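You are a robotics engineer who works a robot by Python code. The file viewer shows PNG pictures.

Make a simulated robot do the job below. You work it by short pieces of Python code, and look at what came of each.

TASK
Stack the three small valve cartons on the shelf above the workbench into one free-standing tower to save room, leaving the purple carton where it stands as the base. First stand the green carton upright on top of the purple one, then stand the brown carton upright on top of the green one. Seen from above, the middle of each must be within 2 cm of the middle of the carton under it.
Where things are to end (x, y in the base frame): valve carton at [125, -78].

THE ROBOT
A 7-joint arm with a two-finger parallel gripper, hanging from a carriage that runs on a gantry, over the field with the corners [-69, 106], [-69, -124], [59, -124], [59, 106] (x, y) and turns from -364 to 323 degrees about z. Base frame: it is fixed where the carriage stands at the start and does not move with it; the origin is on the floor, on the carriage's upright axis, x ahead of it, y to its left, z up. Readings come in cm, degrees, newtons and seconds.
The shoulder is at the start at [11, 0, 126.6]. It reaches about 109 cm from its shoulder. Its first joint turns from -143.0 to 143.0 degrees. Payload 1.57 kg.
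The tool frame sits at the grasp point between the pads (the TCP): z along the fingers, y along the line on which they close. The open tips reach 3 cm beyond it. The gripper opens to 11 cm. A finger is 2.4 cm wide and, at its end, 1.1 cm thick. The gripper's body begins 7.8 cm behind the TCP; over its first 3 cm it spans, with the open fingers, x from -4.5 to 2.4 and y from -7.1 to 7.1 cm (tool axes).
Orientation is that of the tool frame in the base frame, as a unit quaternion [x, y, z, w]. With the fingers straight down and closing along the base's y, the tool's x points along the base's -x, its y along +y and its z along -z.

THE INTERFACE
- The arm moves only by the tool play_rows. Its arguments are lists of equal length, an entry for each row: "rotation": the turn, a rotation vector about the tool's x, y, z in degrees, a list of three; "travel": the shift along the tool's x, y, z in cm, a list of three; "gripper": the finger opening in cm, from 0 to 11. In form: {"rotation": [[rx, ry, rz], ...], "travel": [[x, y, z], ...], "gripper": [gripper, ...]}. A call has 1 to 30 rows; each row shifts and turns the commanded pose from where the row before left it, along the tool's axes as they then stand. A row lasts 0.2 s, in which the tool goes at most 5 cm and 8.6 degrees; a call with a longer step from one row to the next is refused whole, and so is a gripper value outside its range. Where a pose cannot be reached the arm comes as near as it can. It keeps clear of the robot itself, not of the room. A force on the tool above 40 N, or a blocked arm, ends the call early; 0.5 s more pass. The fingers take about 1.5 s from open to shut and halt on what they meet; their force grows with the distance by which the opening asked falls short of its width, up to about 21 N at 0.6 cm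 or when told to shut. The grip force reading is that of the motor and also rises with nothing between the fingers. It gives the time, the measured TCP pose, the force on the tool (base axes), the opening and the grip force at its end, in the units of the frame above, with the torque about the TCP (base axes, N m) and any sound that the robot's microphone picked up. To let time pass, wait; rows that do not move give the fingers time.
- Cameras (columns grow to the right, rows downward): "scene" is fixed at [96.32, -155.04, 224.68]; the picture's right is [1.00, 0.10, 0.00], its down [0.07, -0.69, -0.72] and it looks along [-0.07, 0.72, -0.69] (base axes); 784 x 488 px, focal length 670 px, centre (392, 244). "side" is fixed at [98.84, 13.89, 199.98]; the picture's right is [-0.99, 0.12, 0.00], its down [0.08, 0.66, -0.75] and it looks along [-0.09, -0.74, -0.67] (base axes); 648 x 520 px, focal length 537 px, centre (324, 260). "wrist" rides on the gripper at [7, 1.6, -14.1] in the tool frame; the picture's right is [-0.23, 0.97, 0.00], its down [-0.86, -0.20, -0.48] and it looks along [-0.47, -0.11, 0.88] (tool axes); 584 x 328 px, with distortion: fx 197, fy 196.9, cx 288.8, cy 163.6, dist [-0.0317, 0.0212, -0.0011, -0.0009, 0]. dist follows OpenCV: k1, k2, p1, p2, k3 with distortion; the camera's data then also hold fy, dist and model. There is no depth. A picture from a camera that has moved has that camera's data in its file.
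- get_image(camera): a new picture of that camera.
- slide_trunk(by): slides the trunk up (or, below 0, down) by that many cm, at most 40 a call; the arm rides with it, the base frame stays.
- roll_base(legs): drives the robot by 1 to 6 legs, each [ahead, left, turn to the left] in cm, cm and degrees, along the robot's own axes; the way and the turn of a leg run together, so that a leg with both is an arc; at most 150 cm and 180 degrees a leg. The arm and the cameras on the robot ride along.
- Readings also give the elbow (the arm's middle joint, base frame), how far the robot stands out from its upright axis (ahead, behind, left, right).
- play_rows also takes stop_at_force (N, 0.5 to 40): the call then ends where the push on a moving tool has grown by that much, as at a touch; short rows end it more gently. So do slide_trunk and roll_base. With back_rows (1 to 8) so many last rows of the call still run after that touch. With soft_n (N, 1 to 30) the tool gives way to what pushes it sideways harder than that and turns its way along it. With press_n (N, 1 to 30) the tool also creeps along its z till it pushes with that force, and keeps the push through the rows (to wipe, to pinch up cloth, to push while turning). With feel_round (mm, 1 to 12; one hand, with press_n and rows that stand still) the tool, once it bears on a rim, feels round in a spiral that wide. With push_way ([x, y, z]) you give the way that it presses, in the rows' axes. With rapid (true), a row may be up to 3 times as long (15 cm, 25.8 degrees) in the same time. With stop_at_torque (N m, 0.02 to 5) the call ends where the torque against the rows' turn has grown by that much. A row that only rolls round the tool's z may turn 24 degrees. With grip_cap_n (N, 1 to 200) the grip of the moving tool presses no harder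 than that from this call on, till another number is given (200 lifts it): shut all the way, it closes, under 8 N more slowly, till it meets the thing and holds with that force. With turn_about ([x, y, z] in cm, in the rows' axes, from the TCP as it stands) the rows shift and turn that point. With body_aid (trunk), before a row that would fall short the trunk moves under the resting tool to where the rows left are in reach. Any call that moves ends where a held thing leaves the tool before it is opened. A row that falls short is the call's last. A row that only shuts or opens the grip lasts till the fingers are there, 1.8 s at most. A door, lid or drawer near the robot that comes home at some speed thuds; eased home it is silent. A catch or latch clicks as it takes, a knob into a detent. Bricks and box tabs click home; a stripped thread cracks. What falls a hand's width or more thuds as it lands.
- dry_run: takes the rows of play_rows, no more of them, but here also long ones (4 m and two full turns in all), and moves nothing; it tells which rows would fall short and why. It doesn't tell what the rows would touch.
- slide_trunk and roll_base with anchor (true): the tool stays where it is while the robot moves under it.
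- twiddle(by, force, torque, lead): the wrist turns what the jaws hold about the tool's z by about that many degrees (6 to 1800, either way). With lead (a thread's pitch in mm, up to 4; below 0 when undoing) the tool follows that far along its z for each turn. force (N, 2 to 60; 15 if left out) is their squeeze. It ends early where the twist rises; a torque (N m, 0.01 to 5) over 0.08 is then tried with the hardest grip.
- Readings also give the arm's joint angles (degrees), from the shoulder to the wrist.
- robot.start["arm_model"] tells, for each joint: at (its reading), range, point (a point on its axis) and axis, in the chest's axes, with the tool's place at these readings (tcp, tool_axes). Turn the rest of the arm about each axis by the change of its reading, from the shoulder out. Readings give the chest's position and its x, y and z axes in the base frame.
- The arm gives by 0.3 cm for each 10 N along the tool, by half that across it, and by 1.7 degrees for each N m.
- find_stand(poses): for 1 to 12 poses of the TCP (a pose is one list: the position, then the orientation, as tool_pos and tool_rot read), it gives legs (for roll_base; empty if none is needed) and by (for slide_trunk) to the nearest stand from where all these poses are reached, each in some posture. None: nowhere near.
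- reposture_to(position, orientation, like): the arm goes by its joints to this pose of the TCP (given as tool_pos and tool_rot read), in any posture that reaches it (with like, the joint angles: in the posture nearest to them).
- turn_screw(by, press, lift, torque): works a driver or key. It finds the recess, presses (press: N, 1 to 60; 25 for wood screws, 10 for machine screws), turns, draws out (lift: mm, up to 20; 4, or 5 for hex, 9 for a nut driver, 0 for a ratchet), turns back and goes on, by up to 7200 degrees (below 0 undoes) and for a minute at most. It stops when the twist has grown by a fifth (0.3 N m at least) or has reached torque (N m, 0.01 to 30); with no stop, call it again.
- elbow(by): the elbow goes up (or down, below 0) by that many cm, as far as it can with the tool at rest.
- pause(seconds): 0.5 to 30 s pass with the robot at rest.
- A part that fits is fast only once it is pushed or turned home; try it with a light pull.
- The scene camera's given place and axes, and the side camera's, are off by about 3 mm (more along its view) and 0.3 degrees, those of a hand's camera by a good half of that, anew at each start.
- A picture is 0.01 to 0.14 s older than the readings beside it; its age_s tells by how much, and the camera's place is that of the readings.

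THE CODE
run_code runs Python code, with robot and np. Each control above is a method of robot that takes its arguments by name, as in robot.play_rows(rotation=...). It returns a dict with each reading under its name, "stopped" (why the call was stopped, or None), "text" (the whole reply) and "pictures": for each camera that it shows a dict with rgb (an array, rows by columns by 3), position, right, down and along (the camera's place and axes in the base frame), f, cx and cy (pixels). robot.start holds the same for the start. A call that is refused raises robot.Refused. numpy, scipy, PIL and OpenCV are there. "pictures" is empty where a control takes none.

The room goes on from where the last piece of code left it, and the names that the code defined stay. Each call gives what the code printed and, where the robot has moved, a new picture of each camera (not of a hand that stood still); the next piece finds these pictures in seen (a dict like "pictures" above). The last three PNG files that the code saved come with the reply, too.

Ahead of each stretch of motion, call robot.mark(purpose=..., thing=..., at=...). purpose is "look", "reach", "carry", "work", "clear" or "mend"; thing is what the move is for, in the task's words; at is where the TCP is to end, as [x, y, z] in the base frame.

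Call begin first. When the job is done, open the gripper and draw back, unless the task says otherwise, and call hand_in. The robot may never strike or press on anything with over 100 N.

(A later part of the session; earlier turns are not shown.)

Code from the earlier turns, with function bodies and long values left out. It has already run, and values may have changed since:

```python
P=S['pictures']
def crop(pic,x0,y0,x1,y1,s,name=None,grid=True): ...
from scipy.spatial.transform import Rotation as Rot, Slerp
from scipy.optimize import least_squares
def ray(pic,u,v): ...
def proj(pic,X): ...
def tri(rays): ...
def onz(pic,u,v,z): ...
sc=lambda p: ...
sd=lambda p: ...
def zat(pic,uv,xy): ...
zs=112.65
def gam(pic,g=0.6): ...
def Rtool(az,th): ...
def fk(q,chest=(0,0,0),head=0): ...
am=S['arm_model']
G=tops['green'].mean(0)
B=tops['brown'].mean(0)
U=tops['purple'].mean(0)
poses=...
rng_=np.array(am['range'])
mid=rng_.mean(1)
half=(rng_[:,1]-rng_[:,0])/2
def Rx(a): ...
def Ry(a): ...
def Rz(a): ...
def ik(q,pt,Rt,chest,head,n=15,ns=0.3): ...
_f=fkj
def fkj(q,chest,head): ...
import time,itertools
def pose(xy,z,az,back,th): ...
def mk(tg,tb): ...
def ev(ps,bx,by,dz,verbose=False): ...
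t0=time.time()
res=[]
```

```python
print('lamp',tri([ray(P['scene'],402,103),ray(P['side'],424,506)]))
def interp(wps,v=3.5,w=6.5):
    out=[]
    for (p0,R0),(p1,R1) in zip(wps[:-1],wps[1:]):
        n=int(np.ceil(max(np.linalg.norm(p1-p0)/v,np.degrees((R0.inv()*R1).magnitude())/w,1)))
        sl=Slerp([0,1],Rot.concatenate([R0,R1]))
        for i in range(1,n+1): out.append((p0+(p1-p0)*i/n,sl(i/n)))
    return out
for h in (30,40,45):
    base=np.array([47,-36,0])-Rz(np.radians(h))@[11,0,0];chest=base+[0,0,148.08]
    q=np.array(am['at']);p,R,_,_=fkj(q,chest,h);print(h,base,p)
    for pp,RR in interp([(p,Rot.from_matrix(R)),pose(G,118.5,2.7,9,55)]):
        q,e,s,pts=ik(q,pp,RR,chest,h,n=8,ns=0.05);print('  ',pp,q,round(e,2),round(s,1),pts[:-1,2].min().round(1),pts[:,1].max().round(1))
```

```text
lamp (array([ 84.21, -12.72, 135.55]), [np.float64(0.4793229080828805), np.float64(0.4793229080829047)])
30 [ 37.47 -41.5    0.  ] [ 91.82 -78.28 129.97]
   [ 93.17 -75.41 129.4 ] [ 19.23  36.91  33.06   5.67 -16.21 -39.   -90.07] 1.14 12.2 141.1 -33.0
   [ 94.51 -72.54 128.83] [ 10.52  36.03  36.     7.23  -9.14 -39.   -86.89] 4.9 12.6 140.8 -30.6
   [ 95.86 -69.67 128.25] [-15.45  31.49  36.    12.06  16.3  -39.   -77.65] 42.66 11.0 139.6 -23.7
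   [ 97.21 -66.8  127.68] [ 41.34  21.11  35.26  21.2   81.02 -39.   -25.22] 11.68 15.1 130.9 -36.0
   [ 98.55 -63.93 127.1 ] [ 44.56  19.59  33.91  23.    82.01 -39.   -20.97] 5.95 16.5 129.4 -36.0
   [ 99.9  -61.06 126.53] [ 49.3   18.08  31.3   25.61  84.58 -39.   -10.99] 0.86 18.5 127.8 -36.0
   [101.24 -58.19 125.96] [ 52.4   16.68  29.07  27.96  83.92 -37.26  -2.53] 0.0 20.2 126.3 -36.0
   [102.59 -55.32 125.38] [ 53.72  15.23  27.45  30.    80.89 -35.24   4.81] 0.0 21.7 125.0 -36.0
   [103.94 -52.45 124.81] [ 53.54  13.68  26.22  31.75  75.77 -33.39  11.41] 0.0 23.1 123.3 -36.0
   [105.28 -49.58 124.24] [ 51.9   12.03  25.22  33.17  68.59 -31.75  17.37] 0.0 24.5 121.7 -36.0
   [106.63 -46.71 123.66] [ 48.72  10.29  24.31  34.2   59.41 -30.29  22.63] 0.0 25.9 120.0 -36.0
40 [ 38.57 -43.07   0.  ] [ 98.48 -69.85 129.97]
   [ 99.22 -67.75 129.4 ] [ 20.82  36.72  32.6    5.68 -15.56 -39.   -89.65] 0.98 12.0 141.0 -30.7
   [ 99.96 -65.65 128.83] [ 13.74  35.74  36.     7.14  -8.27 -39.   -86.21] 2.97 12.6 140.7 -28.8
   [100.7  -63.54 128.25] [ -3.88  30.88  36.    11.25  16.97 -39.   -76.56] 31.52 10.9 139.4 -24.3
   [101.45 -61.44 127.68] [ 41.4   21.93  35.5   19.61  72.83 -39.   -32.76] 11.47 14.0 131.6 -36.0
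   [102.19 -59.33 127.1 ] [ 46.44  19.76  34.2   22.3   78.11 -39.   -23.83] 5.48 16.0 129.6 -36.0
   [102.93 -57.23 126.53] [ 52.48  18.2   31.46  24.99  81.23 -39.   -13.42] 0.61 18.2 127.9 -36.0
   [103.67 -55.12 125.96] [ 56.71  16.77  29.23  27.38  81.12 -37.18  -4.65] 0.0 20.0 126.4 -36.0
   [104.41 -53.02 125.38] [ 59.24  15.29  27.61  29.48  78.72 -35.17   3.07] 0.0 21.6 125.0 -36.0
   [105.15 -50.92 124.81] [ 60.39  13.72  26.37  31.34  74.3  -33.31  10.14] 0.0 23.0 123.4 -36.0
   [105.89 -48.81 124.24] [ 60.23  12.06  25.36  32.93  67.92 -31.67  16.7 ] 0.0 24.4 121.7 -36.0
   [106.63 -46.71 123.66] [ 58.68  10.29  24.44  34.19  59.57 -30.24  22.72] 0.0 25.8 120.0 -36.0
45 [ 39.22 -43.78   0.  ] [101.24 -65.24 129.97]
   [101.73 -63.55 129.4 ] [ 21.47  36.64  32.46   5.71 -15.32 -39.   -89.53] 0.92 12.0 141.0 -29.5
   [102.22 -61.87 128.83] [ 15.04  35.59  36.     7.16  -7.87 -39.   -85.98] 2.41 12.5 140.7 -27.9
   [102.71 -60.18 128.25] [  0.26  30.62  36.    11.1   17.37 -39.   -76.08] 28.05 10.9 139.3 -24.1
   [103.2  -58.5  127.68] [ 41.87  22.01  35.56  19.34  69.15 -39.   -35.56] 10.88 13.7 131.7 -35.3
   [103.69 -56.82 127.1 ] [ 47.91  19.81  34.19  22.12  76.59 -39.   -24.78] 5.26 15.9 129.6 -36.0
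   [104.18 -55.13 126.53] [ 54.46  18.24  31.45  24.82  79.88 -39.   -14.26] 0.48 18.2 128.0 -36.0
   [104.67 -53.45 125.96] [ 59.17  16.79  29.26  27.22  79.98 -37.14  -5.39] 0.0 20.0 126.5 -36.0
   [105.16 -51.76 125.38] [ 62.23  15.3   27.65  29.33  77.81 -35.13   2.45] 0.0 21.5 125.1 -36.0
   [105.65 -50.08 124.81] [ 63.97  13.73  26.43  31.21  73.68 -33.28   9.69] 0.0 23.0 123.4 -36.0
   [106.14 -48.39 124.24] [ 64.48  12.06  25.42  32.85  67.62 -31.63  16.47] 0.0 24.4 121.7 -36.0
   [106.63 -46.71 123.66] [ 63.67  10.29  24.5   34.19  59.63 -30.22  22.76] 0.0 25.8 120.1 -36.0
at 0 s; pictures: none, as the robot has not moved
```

```python
lamp=np.array([84.2,-12.7,137])
for h in (20,30,35):
    base=np.array([46,-38,0])-Rz(np.radians(h))@[11,0,0];chest=base+[0,0,147.08]
    q0=np.array(am['at'])
    q1,e,s,_=ik([30+h,10,23,34,60,-30,20],*pose(G,118.5,2.7,9,55),chest,h,n=30)
    print(h,base,q1,e)
    for t in np.linspace(0,1,9):
        p,R,J,pts=fkj(q0+(q1-q0)*t,chest,h);print('  ',p,R[:,2],np.linalg.norm(pts-lamp,axis=1).min().round(1))
ev(mk(55,60),35,-38,29,True)
```

```text
20 [ 35.66 -41.76   0.  ] [ 35.73  10.78  22.27  34.2   55.08 -31.83  23.06] 9.505051808515851e-13
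   [ 82.8  -87.42 128.97] [-0.  0. -1.] 35.8
   [ 86.26 -91.59 130.91] [ 0.09 -0.21 -0.97] 35.9
   [ 90.61 -93.65 133.42] [ 0.2  -0.39 -0.9 ] 36.2
   [ 95.82 -92.88 135.62] [ 0.31 -0.51 -0.8 ] 36.8
   [101.4  -88.88 136.63] [ 0.45 -0.56 -0.69] 37.6
   [106.39 -81.67 135.81] [ 0.6  -0.52 -0.61] 38.5
   [109.63 -71.68 133.02] [ 0.73 -0.39 -0.56] 39.7
   [109.97 -59.68 128.69] [ 0.81 -0.2  -0.56] 40.9
   [106.63 -46.71 123.66] [ 0.82  0.04 -0.57] 35.1
30 [ 36.47 -43.5    0.  ] [ 45.72  10.78  22.31  34.19  55.12 -31.82  23.09] 9.475516513735555e-13
   [ 90.82 -80.28 128.97] [-0.  0. -1.] 33.1
   [ 93.94 -84.84 130.91] [ 0.12 -0.19 -0.97] 33.2
   [ 97.49 -87.36 133.42] [ 0.24 -0.36 -0.9 ] 33.8
   [101.49 -87.14 135.63] [ 0.37 -0.47 -0.8 ] 34.8
   [105.61 -83.87 136.64] [ 0.5  -0.52 -0.69] 36.2
   [109.11 -77.64 135.83] [ 0.63 -0.48 -0.61] 37.9
   [111.03 -68.88 133.04] [ 0.74 -0.36 -0.56] 39.3
   [110.42 -58.29 128.7 ] [ 0.81 -0.18 -0.56] 40.8
   [106.63 -46.71 123.66] [ 0.82  0.04 -0.57] 35.1
35 [ 36.99 -44.31   0.  ] [ 50.71  10.79  22.33  34.19  55.16 -31.81  23.11] 9.260754930183968e-13
   [ 94.34 -76.21 128.97] [-0.  0. -1.] 31.5
   [ 97.37 -81.05 130.91] [ 0.14 -0.18 -0.97] 31.7
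   [100.6  -83.89 133.42] [ 0.27 -0.34 -0.9 ] 32.5
   [104.09 -84.05 135.63] [ 0.39 -0.45 -0.8 ] 33.8
   [107.55 -81.24 136.65] [ 0.52 -0.49 -0.69] 35.4
   [110.37 -75.57 135.84] [ 0.65 -0.46 -0.61] 37.4
   [111.69 -67.47 133.05] [ 0.75 -0.34 -0.56] 39.1
   [110.64 -57.59 128.71] [ 0.81 -0.17 -0.55] 40.7
   [106.63 -46.71 123.66] [ 0.82  0.04 -0.57] 35.1
[106.63 -46.71 123.66] [ 15.48  10.82  23.15  34.14  56.2  -31.5   23.78] 0.0 26.1 minz 119.1
[113.17 -46.4  119.07] [  5.13  10.48  19.11  29.32  40.79 -29.01  11.75] 0.0 26.2 minz 117.3
[113.17 -46.4  130.57] [  5.2   15.62  21.89  29.58  50.81 -33.46  16.34] 0.0 24.3 minz 123.0
[124.06 -78.29 127.57] [ 17.8   25.27   9.22  10.97  16.5  -22.13 -11.97] 0.0 12.1 minz 132.1
[118.69 -76.29 131.59] [ 17.36  22.32  12.56  17.95  22.14 -28.37  -5.7 ] 0.0 17.7 minz 128.7
[125.35 -50.18 122.5 ] [-14.07  18.07  10.79  18.34 -17.79 -25.79  30.16] 0.0 17.5 minz 122.8
[130.1  -53.2  119.25] [-10.39  21.24   8.58  11.86 -22.4  -19.87  32.92] 0.0 12.7 minz 126.0
[122.8  -77.82 139.25] [ 19.83  26.81   8.39  13.76  15.63 -25.58  -9.38] 0.0 14.3 minz 134.2
[122.8  -77.82 136.25] [ 20.77  25.45   7.85  14.35  15.92 -24.99  -8.95] 0.0 15.1 minz 132.5
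[113.46 -74.35 142.  ] [ 18.74  22.67  16.15  22.85  30.95 -33.07   1.35] 0.0 20.5 minz 129.6
at 0 s; pictures: none, as the robot has not moved
```

```python
def optpath(q0,chest,h,target,N=13,wo=0.12):
    p0,R0,_,_=fkj(q0,chest,h);R0=Rot.from_matrix(R0)
    q1,e,s,_=ik([15+h,10,23,34,56,-31,23],*target,chest,h,n=30)
    sl=Slerp([0,1],Rot.concatenate([R0,target[1]]));ts=np.arange(1,N)/N
    lo=rng_[:,0]+0.8;hi=rng_[:,1]-0.8
    def f(x):
        Q=np.vstack([q0,x.reshape(-1,7),q1]);r=[]
        for t,q in zip(ts,Q[1:-1]):
            p,R,_,_=fkj(q,chest,h);r+=list((p-(p0+(target[0]-p0)*t))*1.0)+list(wo*np.degrees((sl(t).inv()*Rot.from_matrix(R)).as_rotvec()))
        W=np.array([1,3,2,4,1,3,1])
        return np.r_[r,(np.diff(Q,axis=0)*W*0.4).ravel(),(np.diff(Q,2,axis=0)*W*0.8).ravel()]
    x0=np.clip(q0+(q1-q0)*ts[:,None],lo+.01,hi-.01).ravel()
    s=least_squares(f,x0,bounds=(np.tile(lo,N-1),np.tile(hi,N-1)),max_nfev=25)
    return np.vstack([s.x.reshape(-1,7),q1])
h=30;base=np.array([46,-38,0])-Rz(np.radians(h))@[11,0,0];chest=base+[0,0,147.08]
Q=optpath(np.array(am['at']),chest,h,pose(G,118.5,2.7,9,55))
Rp=None
for q in Q:
    p,R,_,pts=fkj(q,chest,h);R=Rot.from_matrix(R)
    print(q,p,R.as_matrix()[:,2],None if Rp is None else np.degrees((Rp.inv()*R).magnitude()).round(1),np.linalg.norm(pts-lamp,axis=1).min().round(1));Rp=R
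```

```text
[ 25.31  34.51  30.94   6.06  -5.64 -38.2  -83.17] [ 94.9  -80.41 126.64] [ 0.16 -0.02 -0.99] None 31.9
[ 23.41  31.51  33.32   8.01   9.67 -38.2  -74.17] [ 97.97 -79.36 125.49] [ 0.27 -0.02 -0.96] 8.3 31.4
[ 23.12  28.28  34.74  10.2   25.33 -38.2  -64.91] [100.92 -77.89 125.29] [ 0.37 -0.03 -0.93] 6.2 31.8
[ 24.7   25.09  35.2   12.71  40.58 -38.2  -55.4 ] [103.42 -75.31 125.35] [ 0.44 -0.02 -0.9 ] 4.6 33.2
[ 27.67  22.32  35.2   15.51  54.3  -38.2  -45.72] [104.73 -71.81 125.34] [ 0.48  0.01 -0.88] 3.5 35.1
[ 31.26  20.19  35.12  18.45  65.3  -38.2  -36.03] [104.7  -68.07 125.32] [ 0.5   0.03 -0.86] 2.2 36.7
[ 34.88  18.72  34.49  21.36  72.7  -38.2  -26.49] [104.14 -64.23 125.07] [ 0.51  0.05 -0.86] 1.0 37.8
[ 38.11  17.68  33.24  24.1   76.3  -37.99 -17.25] [103.75 -60.75 124.69] [ 0.52  0.04 -0.86] 0.7 38.7
[ 40.76  16.73  31.48  26.61  76.43 -37.33  -8.4 ] [103.98 -57.71 124.37] [ 0.55  0.03 -0.83] 2.8 39.4
[ 42.77  15.64  29.37  28.85  73.68 -36.26   0.01] [104.73 -54.88 124.06] [ 0.61  0.01 -0.79] 4.7 40.1
[ 44.18  14.28  27.07  30.82  68.73 -34.91   7.99] [105.66 -52.12 123.75] [ 0.68  0.01 -0.74] 6.3 40.3
[ 45.1   12.63  24.7   32.58  62.3  -33.39  15.63] [106.38 -49.38 123.53] [ 0.75  0.02 -0.66] 7.6 37.5
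[ 45.72  10.78  22.31  34.19  55.12 -31.82  23.09] [106.63 -46.71 123.66] [ 0.82  0.04 -0.57] 8.7 35.1
at 0 s; pictures: none, as the robot has not moved
```

```python
preG=pose(G,118.5,2.7,9,55)
robot.mark(purpose="reach",thing="green carton",at=[float(v) for v in preG[0]])
r=robot.slide_trunk(by=29);print(r['text'])
if not r['stopped']:
    leg=Rz(np.radians(-15))@np.array([36.47,-43.5,0])/(np.sin(np.radians(15))/np.radians(15))
    r=robot.roll_base(legs=[[float(leg[0]),float(leg[1]),30]]);print(r['text'])
def cur(r): return np.array(r['tool_pos'],float),Rot.from_quat(r['tool_rot'])
def rows(start,path,grip):
    p,R=start;ro=[];tr=[]
    for pp,RR in path:
        tr.append([float(v) for v in R.inv().apply(pp-p)]);ro.append([float(v) for v in np.degrees((R.inv()*RR).as_rotvec())]);p,R=pp,RR
    g=list(np.broadcast_to(grip,len(ro)).astype(float))
    return dict(rotation=ro,travel=tr,gripper=[float(x) for x in g])
chest=np.array(r['chest position']);ca=np.array(r['chest axes']);print(ca)
```

```text
t: 4.2
tool_pos: [28.65, -59.01, 128.99]
tool_rot: [0.0, 1.0, 0.0, 0.0]
force: [0.2, -0.1, -0.4]
wrist_torque: [-0.01, 0.03, 0.01]
gripper_width: 11.01
gripper_force: 0.1
joint angles: [28.1, 37.4, 28.0, 4.1, -20.8, -39.2, -92.0]
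elbow: [29.65, -37.44, 152.75]
trunk travel left (down, up): [-56.9, 2.6]
robot x, y, heading: [-0.18, -0.17, -0.4]
stands out: [36.9, 14.0, 10.3, 66.1]
chest position: [-0.06, 0.04, 146.98]
chest axes: [[1.0, 0.0, 0.0], [0.0, 1.0, 0.0], [0.0, 0.0, 1.0]]
t: 7.5
tool_pos: [90.48, -80.13, 128.93]
tool_rot: [-0.259, 0.966, 0.0, -0.001]
force: [0.1, 0.7, 0.3]
wrist_torque: [0.0, -0.01, 0.0]
gripper_width: 11.01
gripper_force: 0.0
joint angles: [28.2, 37.5, 27.9, 4.1, -20.9, -39.3, -92.0]
elbow: [80.13, -61.4, 152.89]
trunk travel left (down, up): [-56.7, 2.8]
robot x, y, heading: [36.19, -43.51, 29.9]
stands out: [36.9, 14.0, 10.3, 66.1]
chest position: [36.26, -43.19, 146.93]
chest axes: [[0.8663, 0.4995, 0.0], [-0.4995, 0.8663, 0.0], [0.0, 0.0, 1.0]]
[[ 0.87  0.5   0.  ]
 [-0.5   0.87  0.  ]
 [ 0.    0.    1.  ]]
at 7 s; pictures: scene, wrist, side
```

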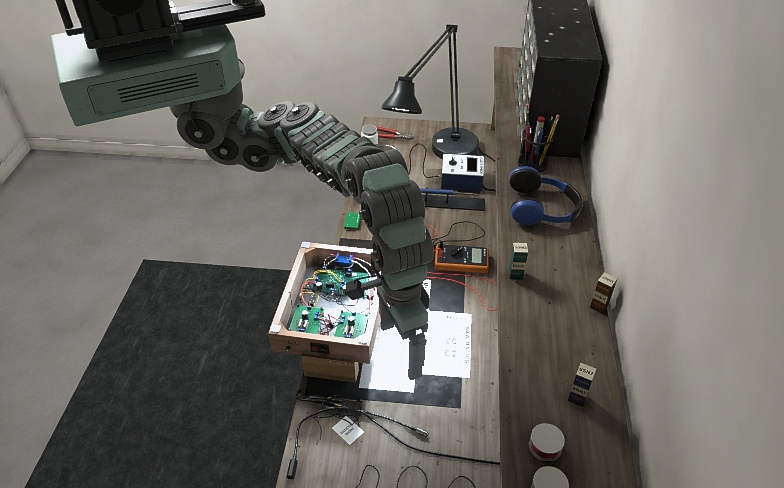

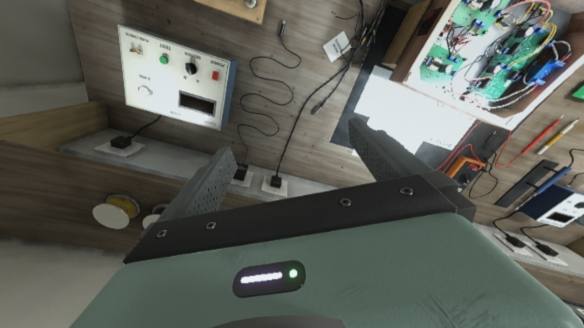

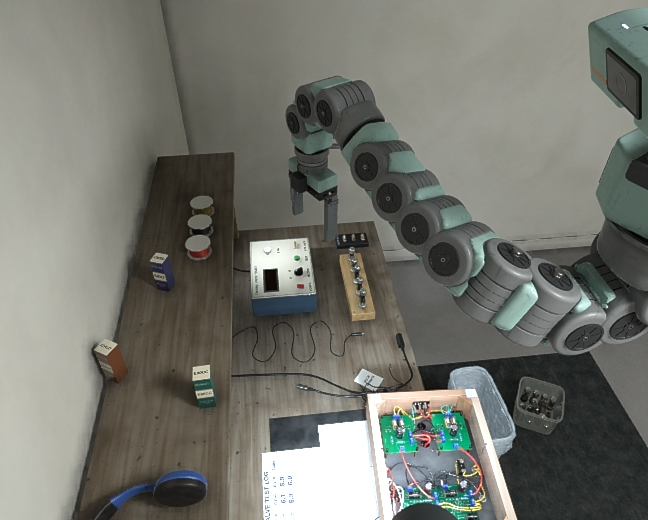

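```python
h=np.degrees(np.arctan2(ca[0,1],ca[0,0]))
q0=np.array(r['joint angles'])
Q=optpath(q0,chest,h,preG)
from scipy.interpolate import CubicSpline
cs=CubicSpline(np.linspace(0,1,14),np.vstack([q0,Q]))
n=20;ts=np.arange(1,n+1)/n;ts=0.5*ts+0.5*(3*ts**2-2*ts**3)
path=[]
for t in ts:
    p,R,_,_=fkj(cs(t),chest,h);path.append((p,Rot.from_matrix(R)))
path[-1]=preG
rw=rows(cur(r),path,np.linspace(11,5.5,n))
print(np.linalg.norm(rw['rotation'],axis=1),np.linalg.norm(rw['travel'],axis=1))
d=robot.dry_run(**rw);print(d['text'])
from PIL import ImageDraw
def overlay(pic,segs,box,s,name=None,g=0.7):
    x0,y0,x1,y1=box
    im=crop(gam(pic,g),x0,y0,x1,y1,s);dr=ImageDraw.Draw(im)
    for a,b,c in segs:
        uv=(proj(pic,np.linspace(a,b,8))-[x0,y0])*s
        dr.line([tuple(x) for x in uv],fill=c,width=1)
    if name: im.save(name)
    return im
def fingersegs(p,R,w):
    out=[]
    for sg in (1,-1):
        c=[p+R.apply([x,sg*y,3]) for x,y in ((1.2,w/2),(1.2,w/2+1.1),(-1.2,w/2+1.1),(-1.2,w/2))]
        out+=[(c[i],c[(i+1)%4],'red') for i in range(4)]
        out+=[(p+R.apply([x,sg*w/2,3]),p+R.apply([x,sg*w/2,-7.8]),'yellow') for x in (1.2,-1.2)]
    return out
fs=fingersegs(*cur(r),11)
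overlay(seen['scene'],fs,(370,280,460,390),9,'a.png');overlay(seen['side'],fs,(275,160,355,250),10,'b.png');overlay(seen['wrist'],fs,(140,90,480,240),4,'c.png')
```

```text
[4.62 4.93 5.01 4.76 4.35 3.79 3.23 2.81 2.03 1.26 0.55 0.76 2.07 3.16 3.93 4.37 4.5  4.37 4.   3.4 ] [1.97 2.02 2.01 2.02 2.16 2.44 2.74 2.92 2.9  3.09 3.1  2.76 2.41 2.21 2.08 1.93 1.73 1.49 1.24 0.98]
every row is in reach
at 7 s; pictures: scene, wrist, side, a.png, b.png, c.png
```

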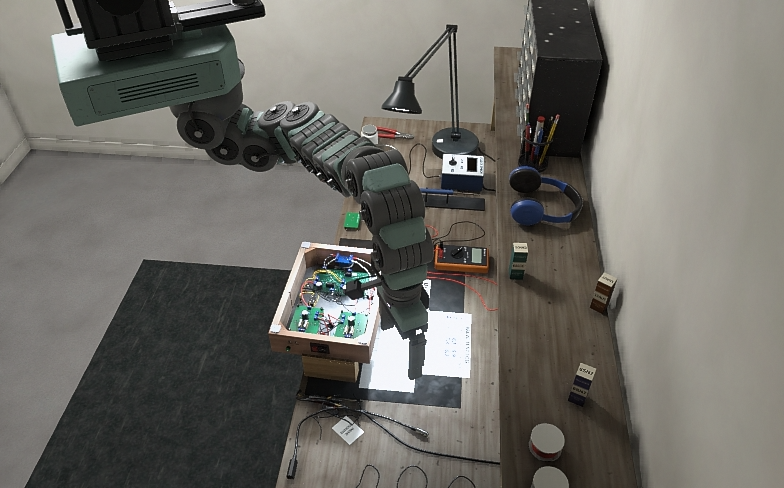

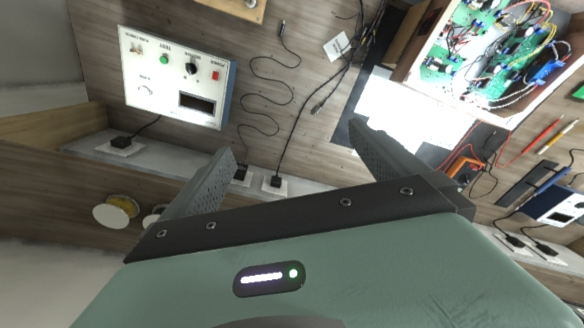

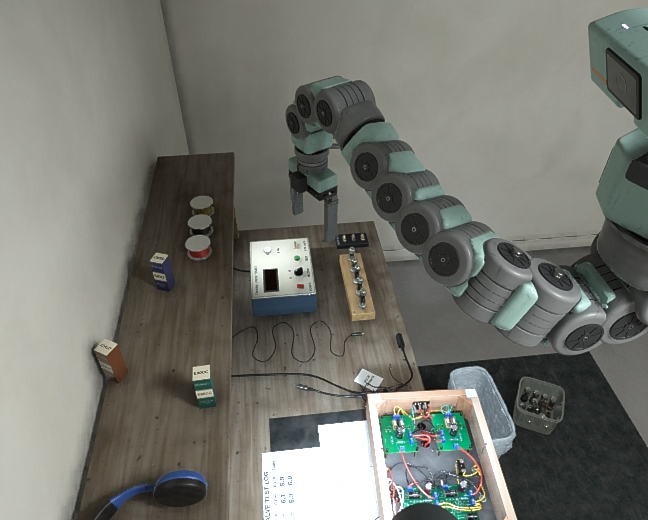

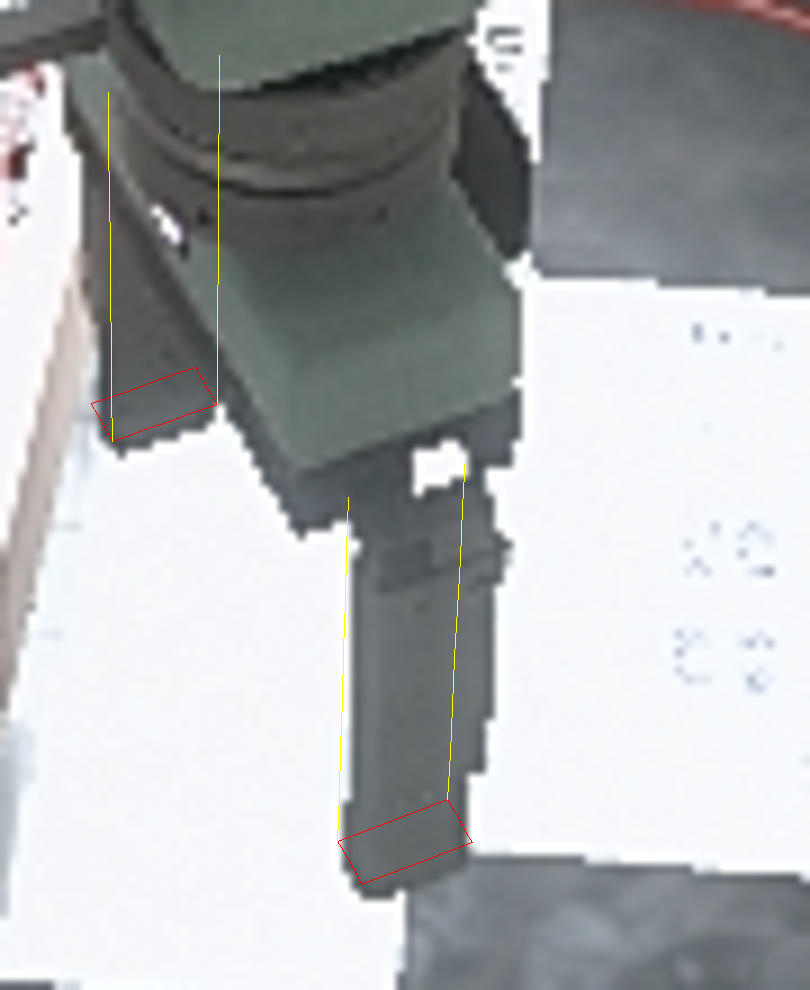

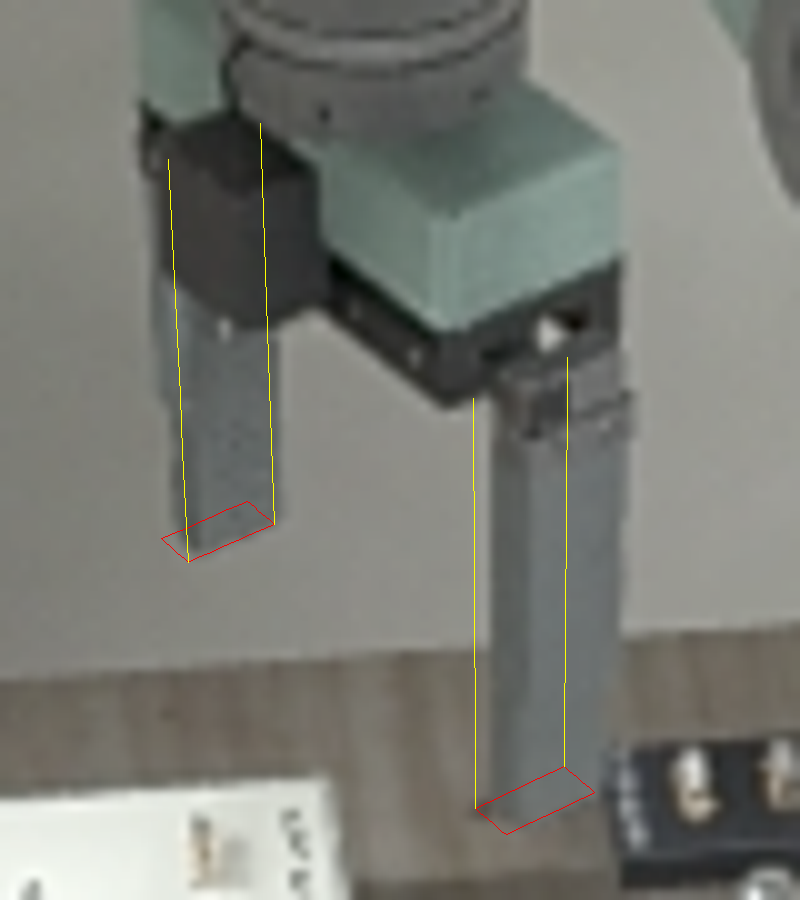

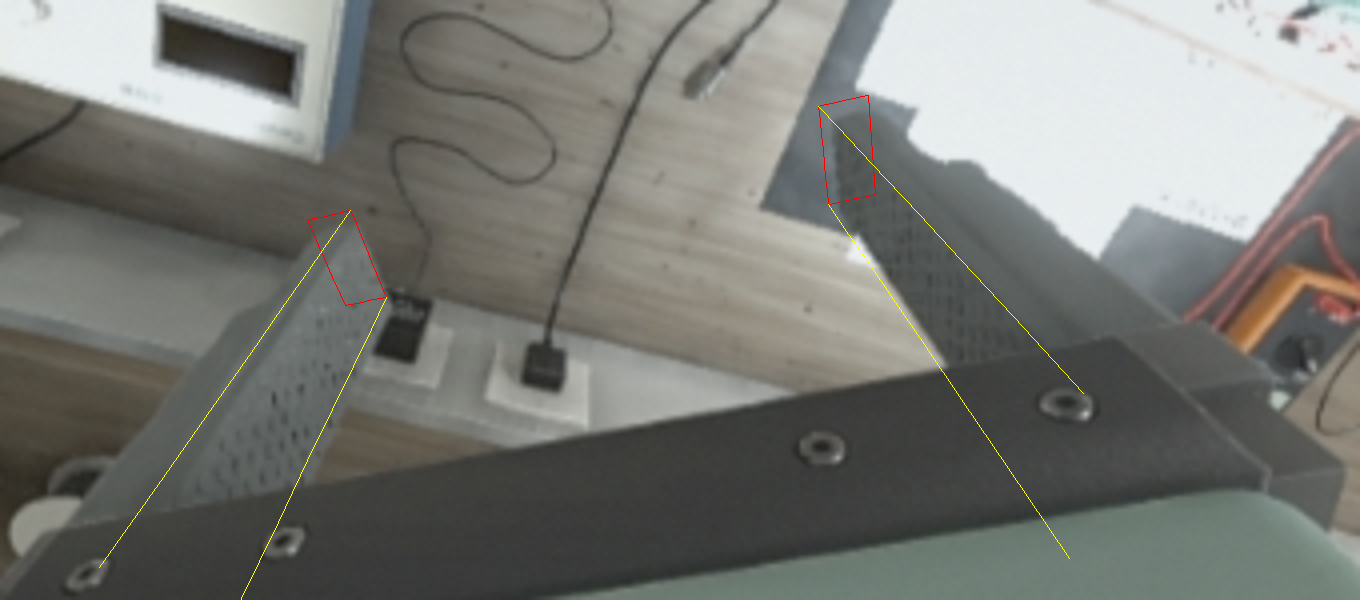

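```python
r=robot.play_rows(**rw);print(r['text']);print(preG[0],preG[1].as_quat())
def boxpts(c,yaw,zb,w=3.0,H=8.55,Rr=None):
    R=Rz(np.radians(yaw));pts=np.array([R@[sx*w/2,sy*w/2,0]+[0,0,z] for z in (0,H) for sx,sy in ((-1,1),(1,1),(1,-1),(-1,-1))])
    return pts+[c[0],c[1],zb]
def boxsegs(pts,col='red'):
    return [(pts[i+k],pts[(i+1)%4+k],col) for i in range(4) for k in (0,4)]+[(pts[i],pts[i+4],col) for i in range(4)]
segs=boxsegs(boxpts(G,2.7,zs))+boxsegs(boxpts(B,-32.4,zs))+boxsegs(boxpts(U,-20.4,zs))
W1=robot.get_image(camera='wrist')['pictures']['wrist']
overlay(W1,segs,(0,0,584,328),3,'a.png')
```

```text
t: 11.9
tool_pos: [106.81, -46.59, 123.73]
tool_rot: [-0.021, 0.887, 0.007, 0.461]
force: [0.5, -0.4, 0.0]
wrist_torque: [0.02, 0.02, 0.0]
gripper_width: 5.5
gripper_force: 0.1
joint angles: [42.3, 11.2, 29.9, 33.4, 63.9, -29.0, 27.8]
elbow: [69.52, -58.53, 127.58]
joints allow a turn about the tool's z of: [220.0, -200.0]
trunk travel left (down, up): [-56.7, 2.8]
robot x, y, heading: [36.21, -43.53, 29.9]
stands out: [64.0, 14.0, 10.7, 43.1]
chest position: [36.19, -43.37, 146.96]
chest axes: [[0.8663, 0.4996, 0.0], [-0.4996, 0.8663, 0.0], [0.0, 0.0, 1.0]]
[106.63 -46.71 123.66] [-0.02  0.89  0.01  0.46]
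at 12 s; pictures: scene, wrist, side, a.png
```

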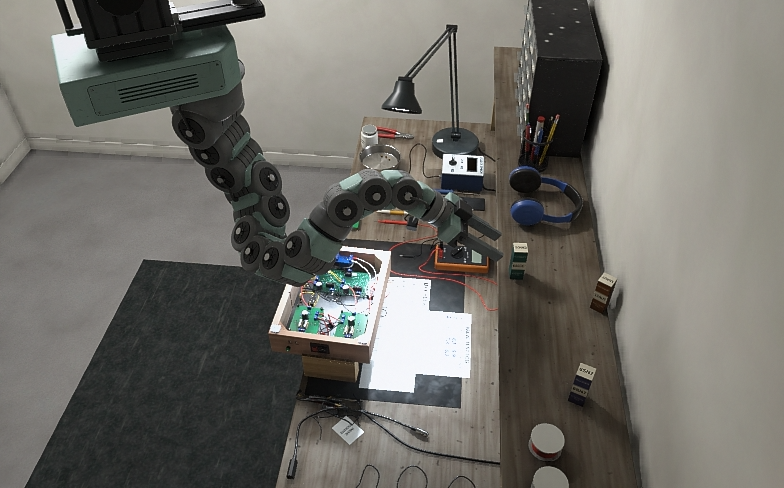

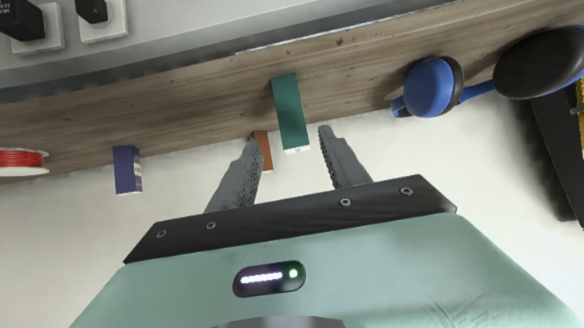

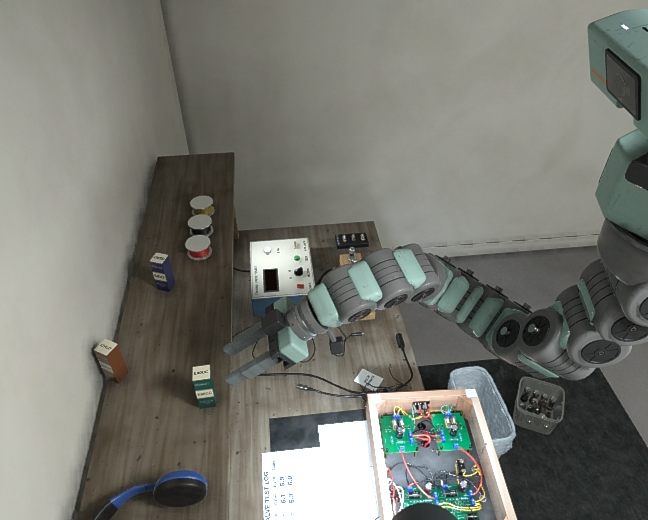

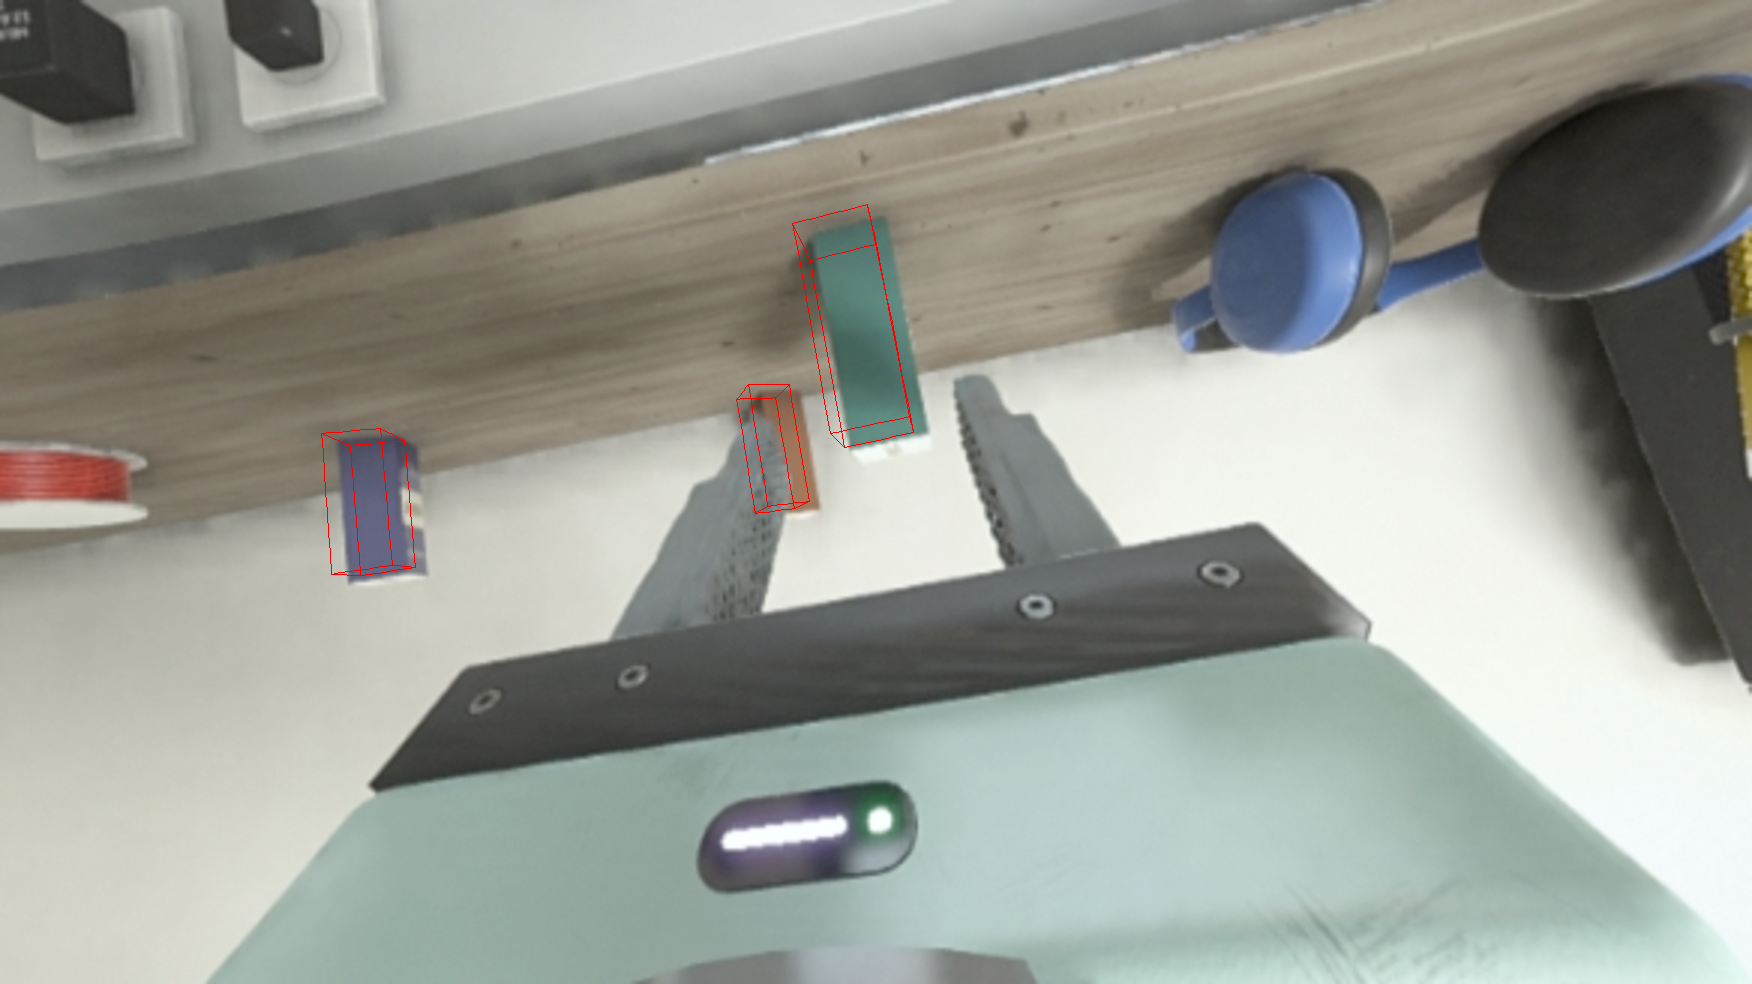

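```python
r1=r;C1={c:seen[c] for c in seen}
def avg(cam,n=4):
    ps=[robot.get_image(camera=cam)['pictures'][cam] for i in range(n)]
    p=dict(ps[-1]);p['rgb']=np.mean([x['rgb'] for x in ps],0).round().astype(np.uint8);return p
fs=fingersegs(*cur(r),5.5)
overlay(C1['scene'],fs+segs,(455,205,540,290),12,'a.png');overlay(C1['side'],fs+segs,(185,325,270,412),12,'b.png');overlay(W1,fs+segs,(225,60,365,190),8,'c.png',g=1)
```

```text
at 12 s; pictures: a.png, b.png, c.png
```

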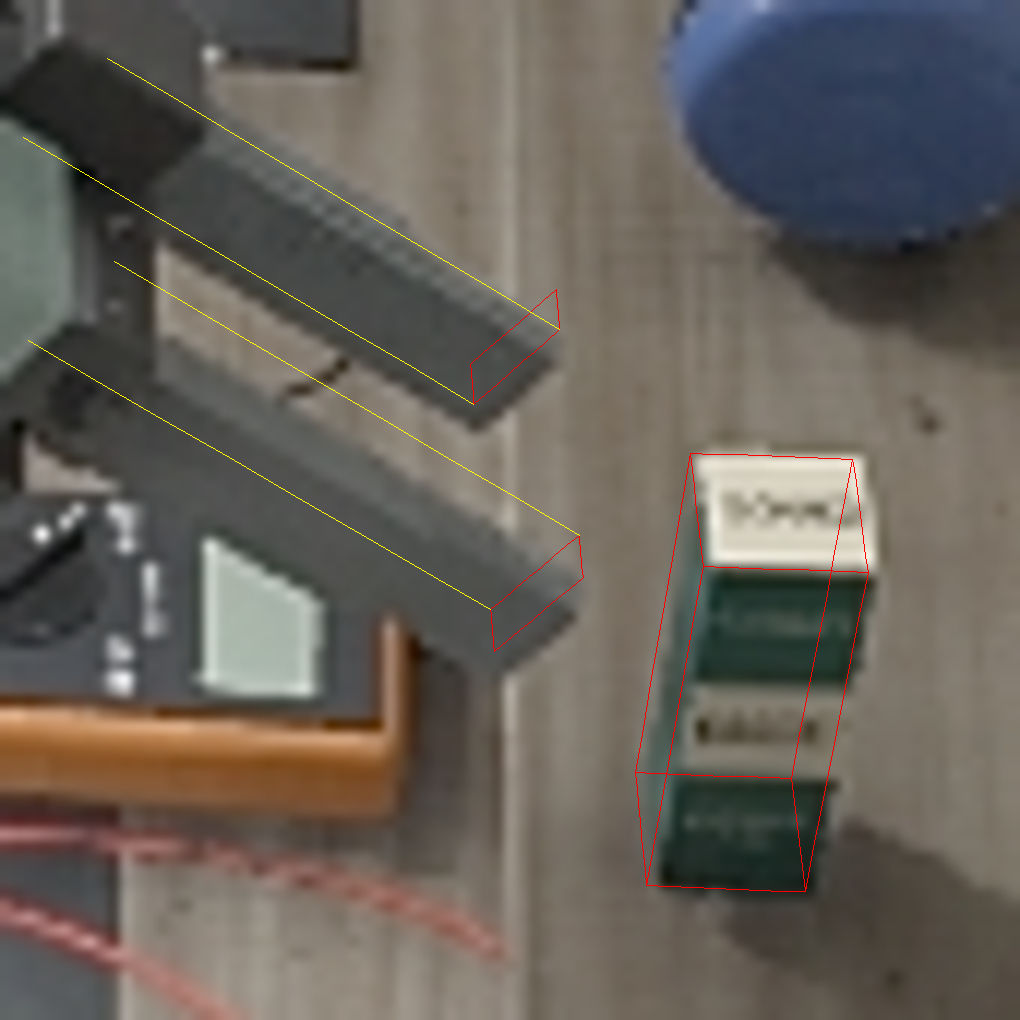

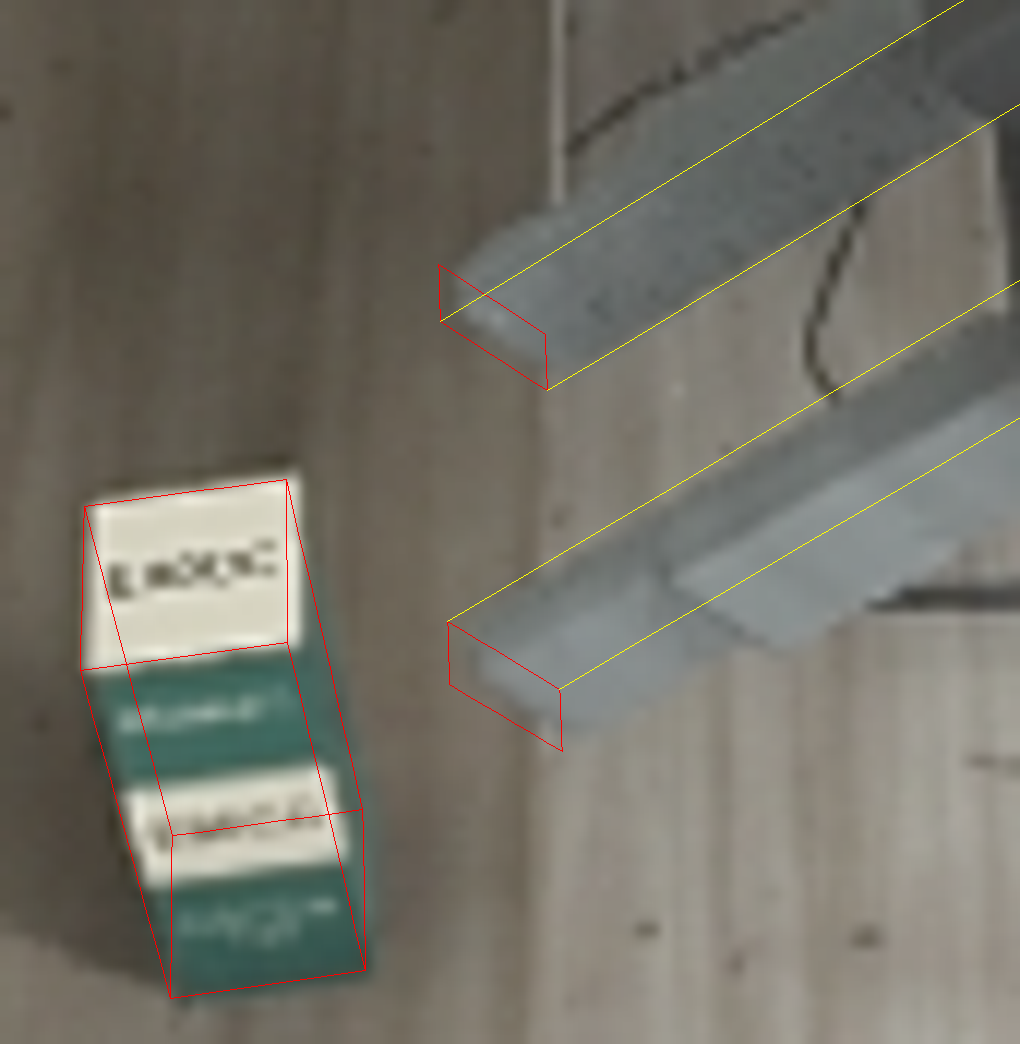

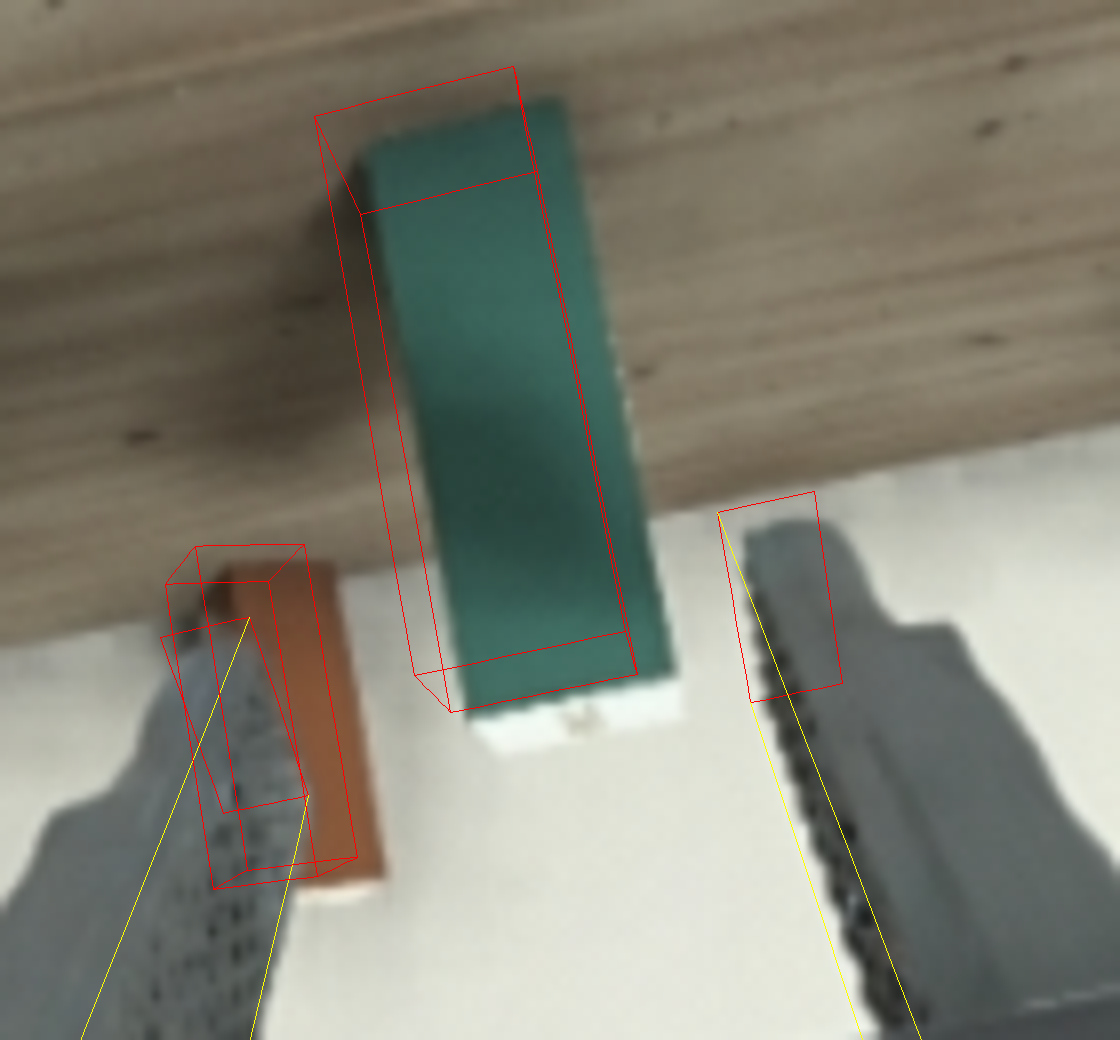

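```python
off=np.array([0.15,0.5,0.28])
G2=G+off;B2=B+off;U2=U+off;zs2=zs+off[2]
def ease(a,b,n):
    sl=Slerp([0,1],Rot.concatenate([a[1],b[1]]));ts=np.arange(1,n+1)/n;ts=np.clip(0.25*ts+0.75*(3*ts**2-2*ts**3),0,1)
    return [(a[0]+(b[0]-a[0])*t,sl(t)) for t in ts]
gG=pose(G2,118.7,2.7,1,55)
robot.mark(purpose="reach",thing="green carton",at=[float(v) for v in gG[0]])
rw=rows(cur(r),ease(cur(r),gG,7),5.5)
d=robot.dry_run(**rw);print(d['text'])
if 'every row' in d['text']:
    r=robot.play_rows(**rw);print(r['text'],gG[0])
segs=boxsegs(boxpts(G2,2.7,zs2))+boxsegs(boxpts(B2,-32.4,zs2))+boxsegs(boxpts(U2,-20.4,zs2))
def snap(): return {c:robot.get_image(camera=c)['pictures'][c] for c in ('scene','side','wrist')}
C2=snap();r2=r
fs=fingersegs(*cur(r),5.5)
overlay(C2['scene'],fs+segs,(470,210,555,295),10,'a.png');overlay(C2['side'],fs+segs,(175,335,260,422),10,'b.png');overlay(C2['wrist'],fs+segs,(215,70,375,215),7,'c.png',g=1)
```

```text
every row is in reach
t: 13.8
tool_pos: [113.24, -46.12, 119.39]
tool_rot: [-0.021, 0.886, 0.014, 0.463]
force: [0.4, 0.1, -0.2]
wrist_torque: [-0.04, -0.01, -0.01]
gripper_width: 5.5
gripper_force: 0.1
joint angles: [28.3, 10.3, 28.8, 27.9, 53.2, -25.9, 17.7]
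elbow: [73.14, -54.56, 124.07]
joints allow a turn about the tool's z of: [210.0, -190.0]
trunk travel left (down, up): [-56.7, 2.8]
robot x, y, heading: [36.21, -43.53, 29.9]
stands out: [69.9, 14.0, 10.3, 45.8]
chest position: [36.25, -43.27, 147.0]
chest axes: [[0.8662, 0.4996, 0.0], [-0.4996, 0.8662, 0.0], [0.0, 0.0, 1.0]] [113.32 -45.9  119.27]
at 14 s; pictures: scene, wrist, side, a.png, b.png, c.png
```

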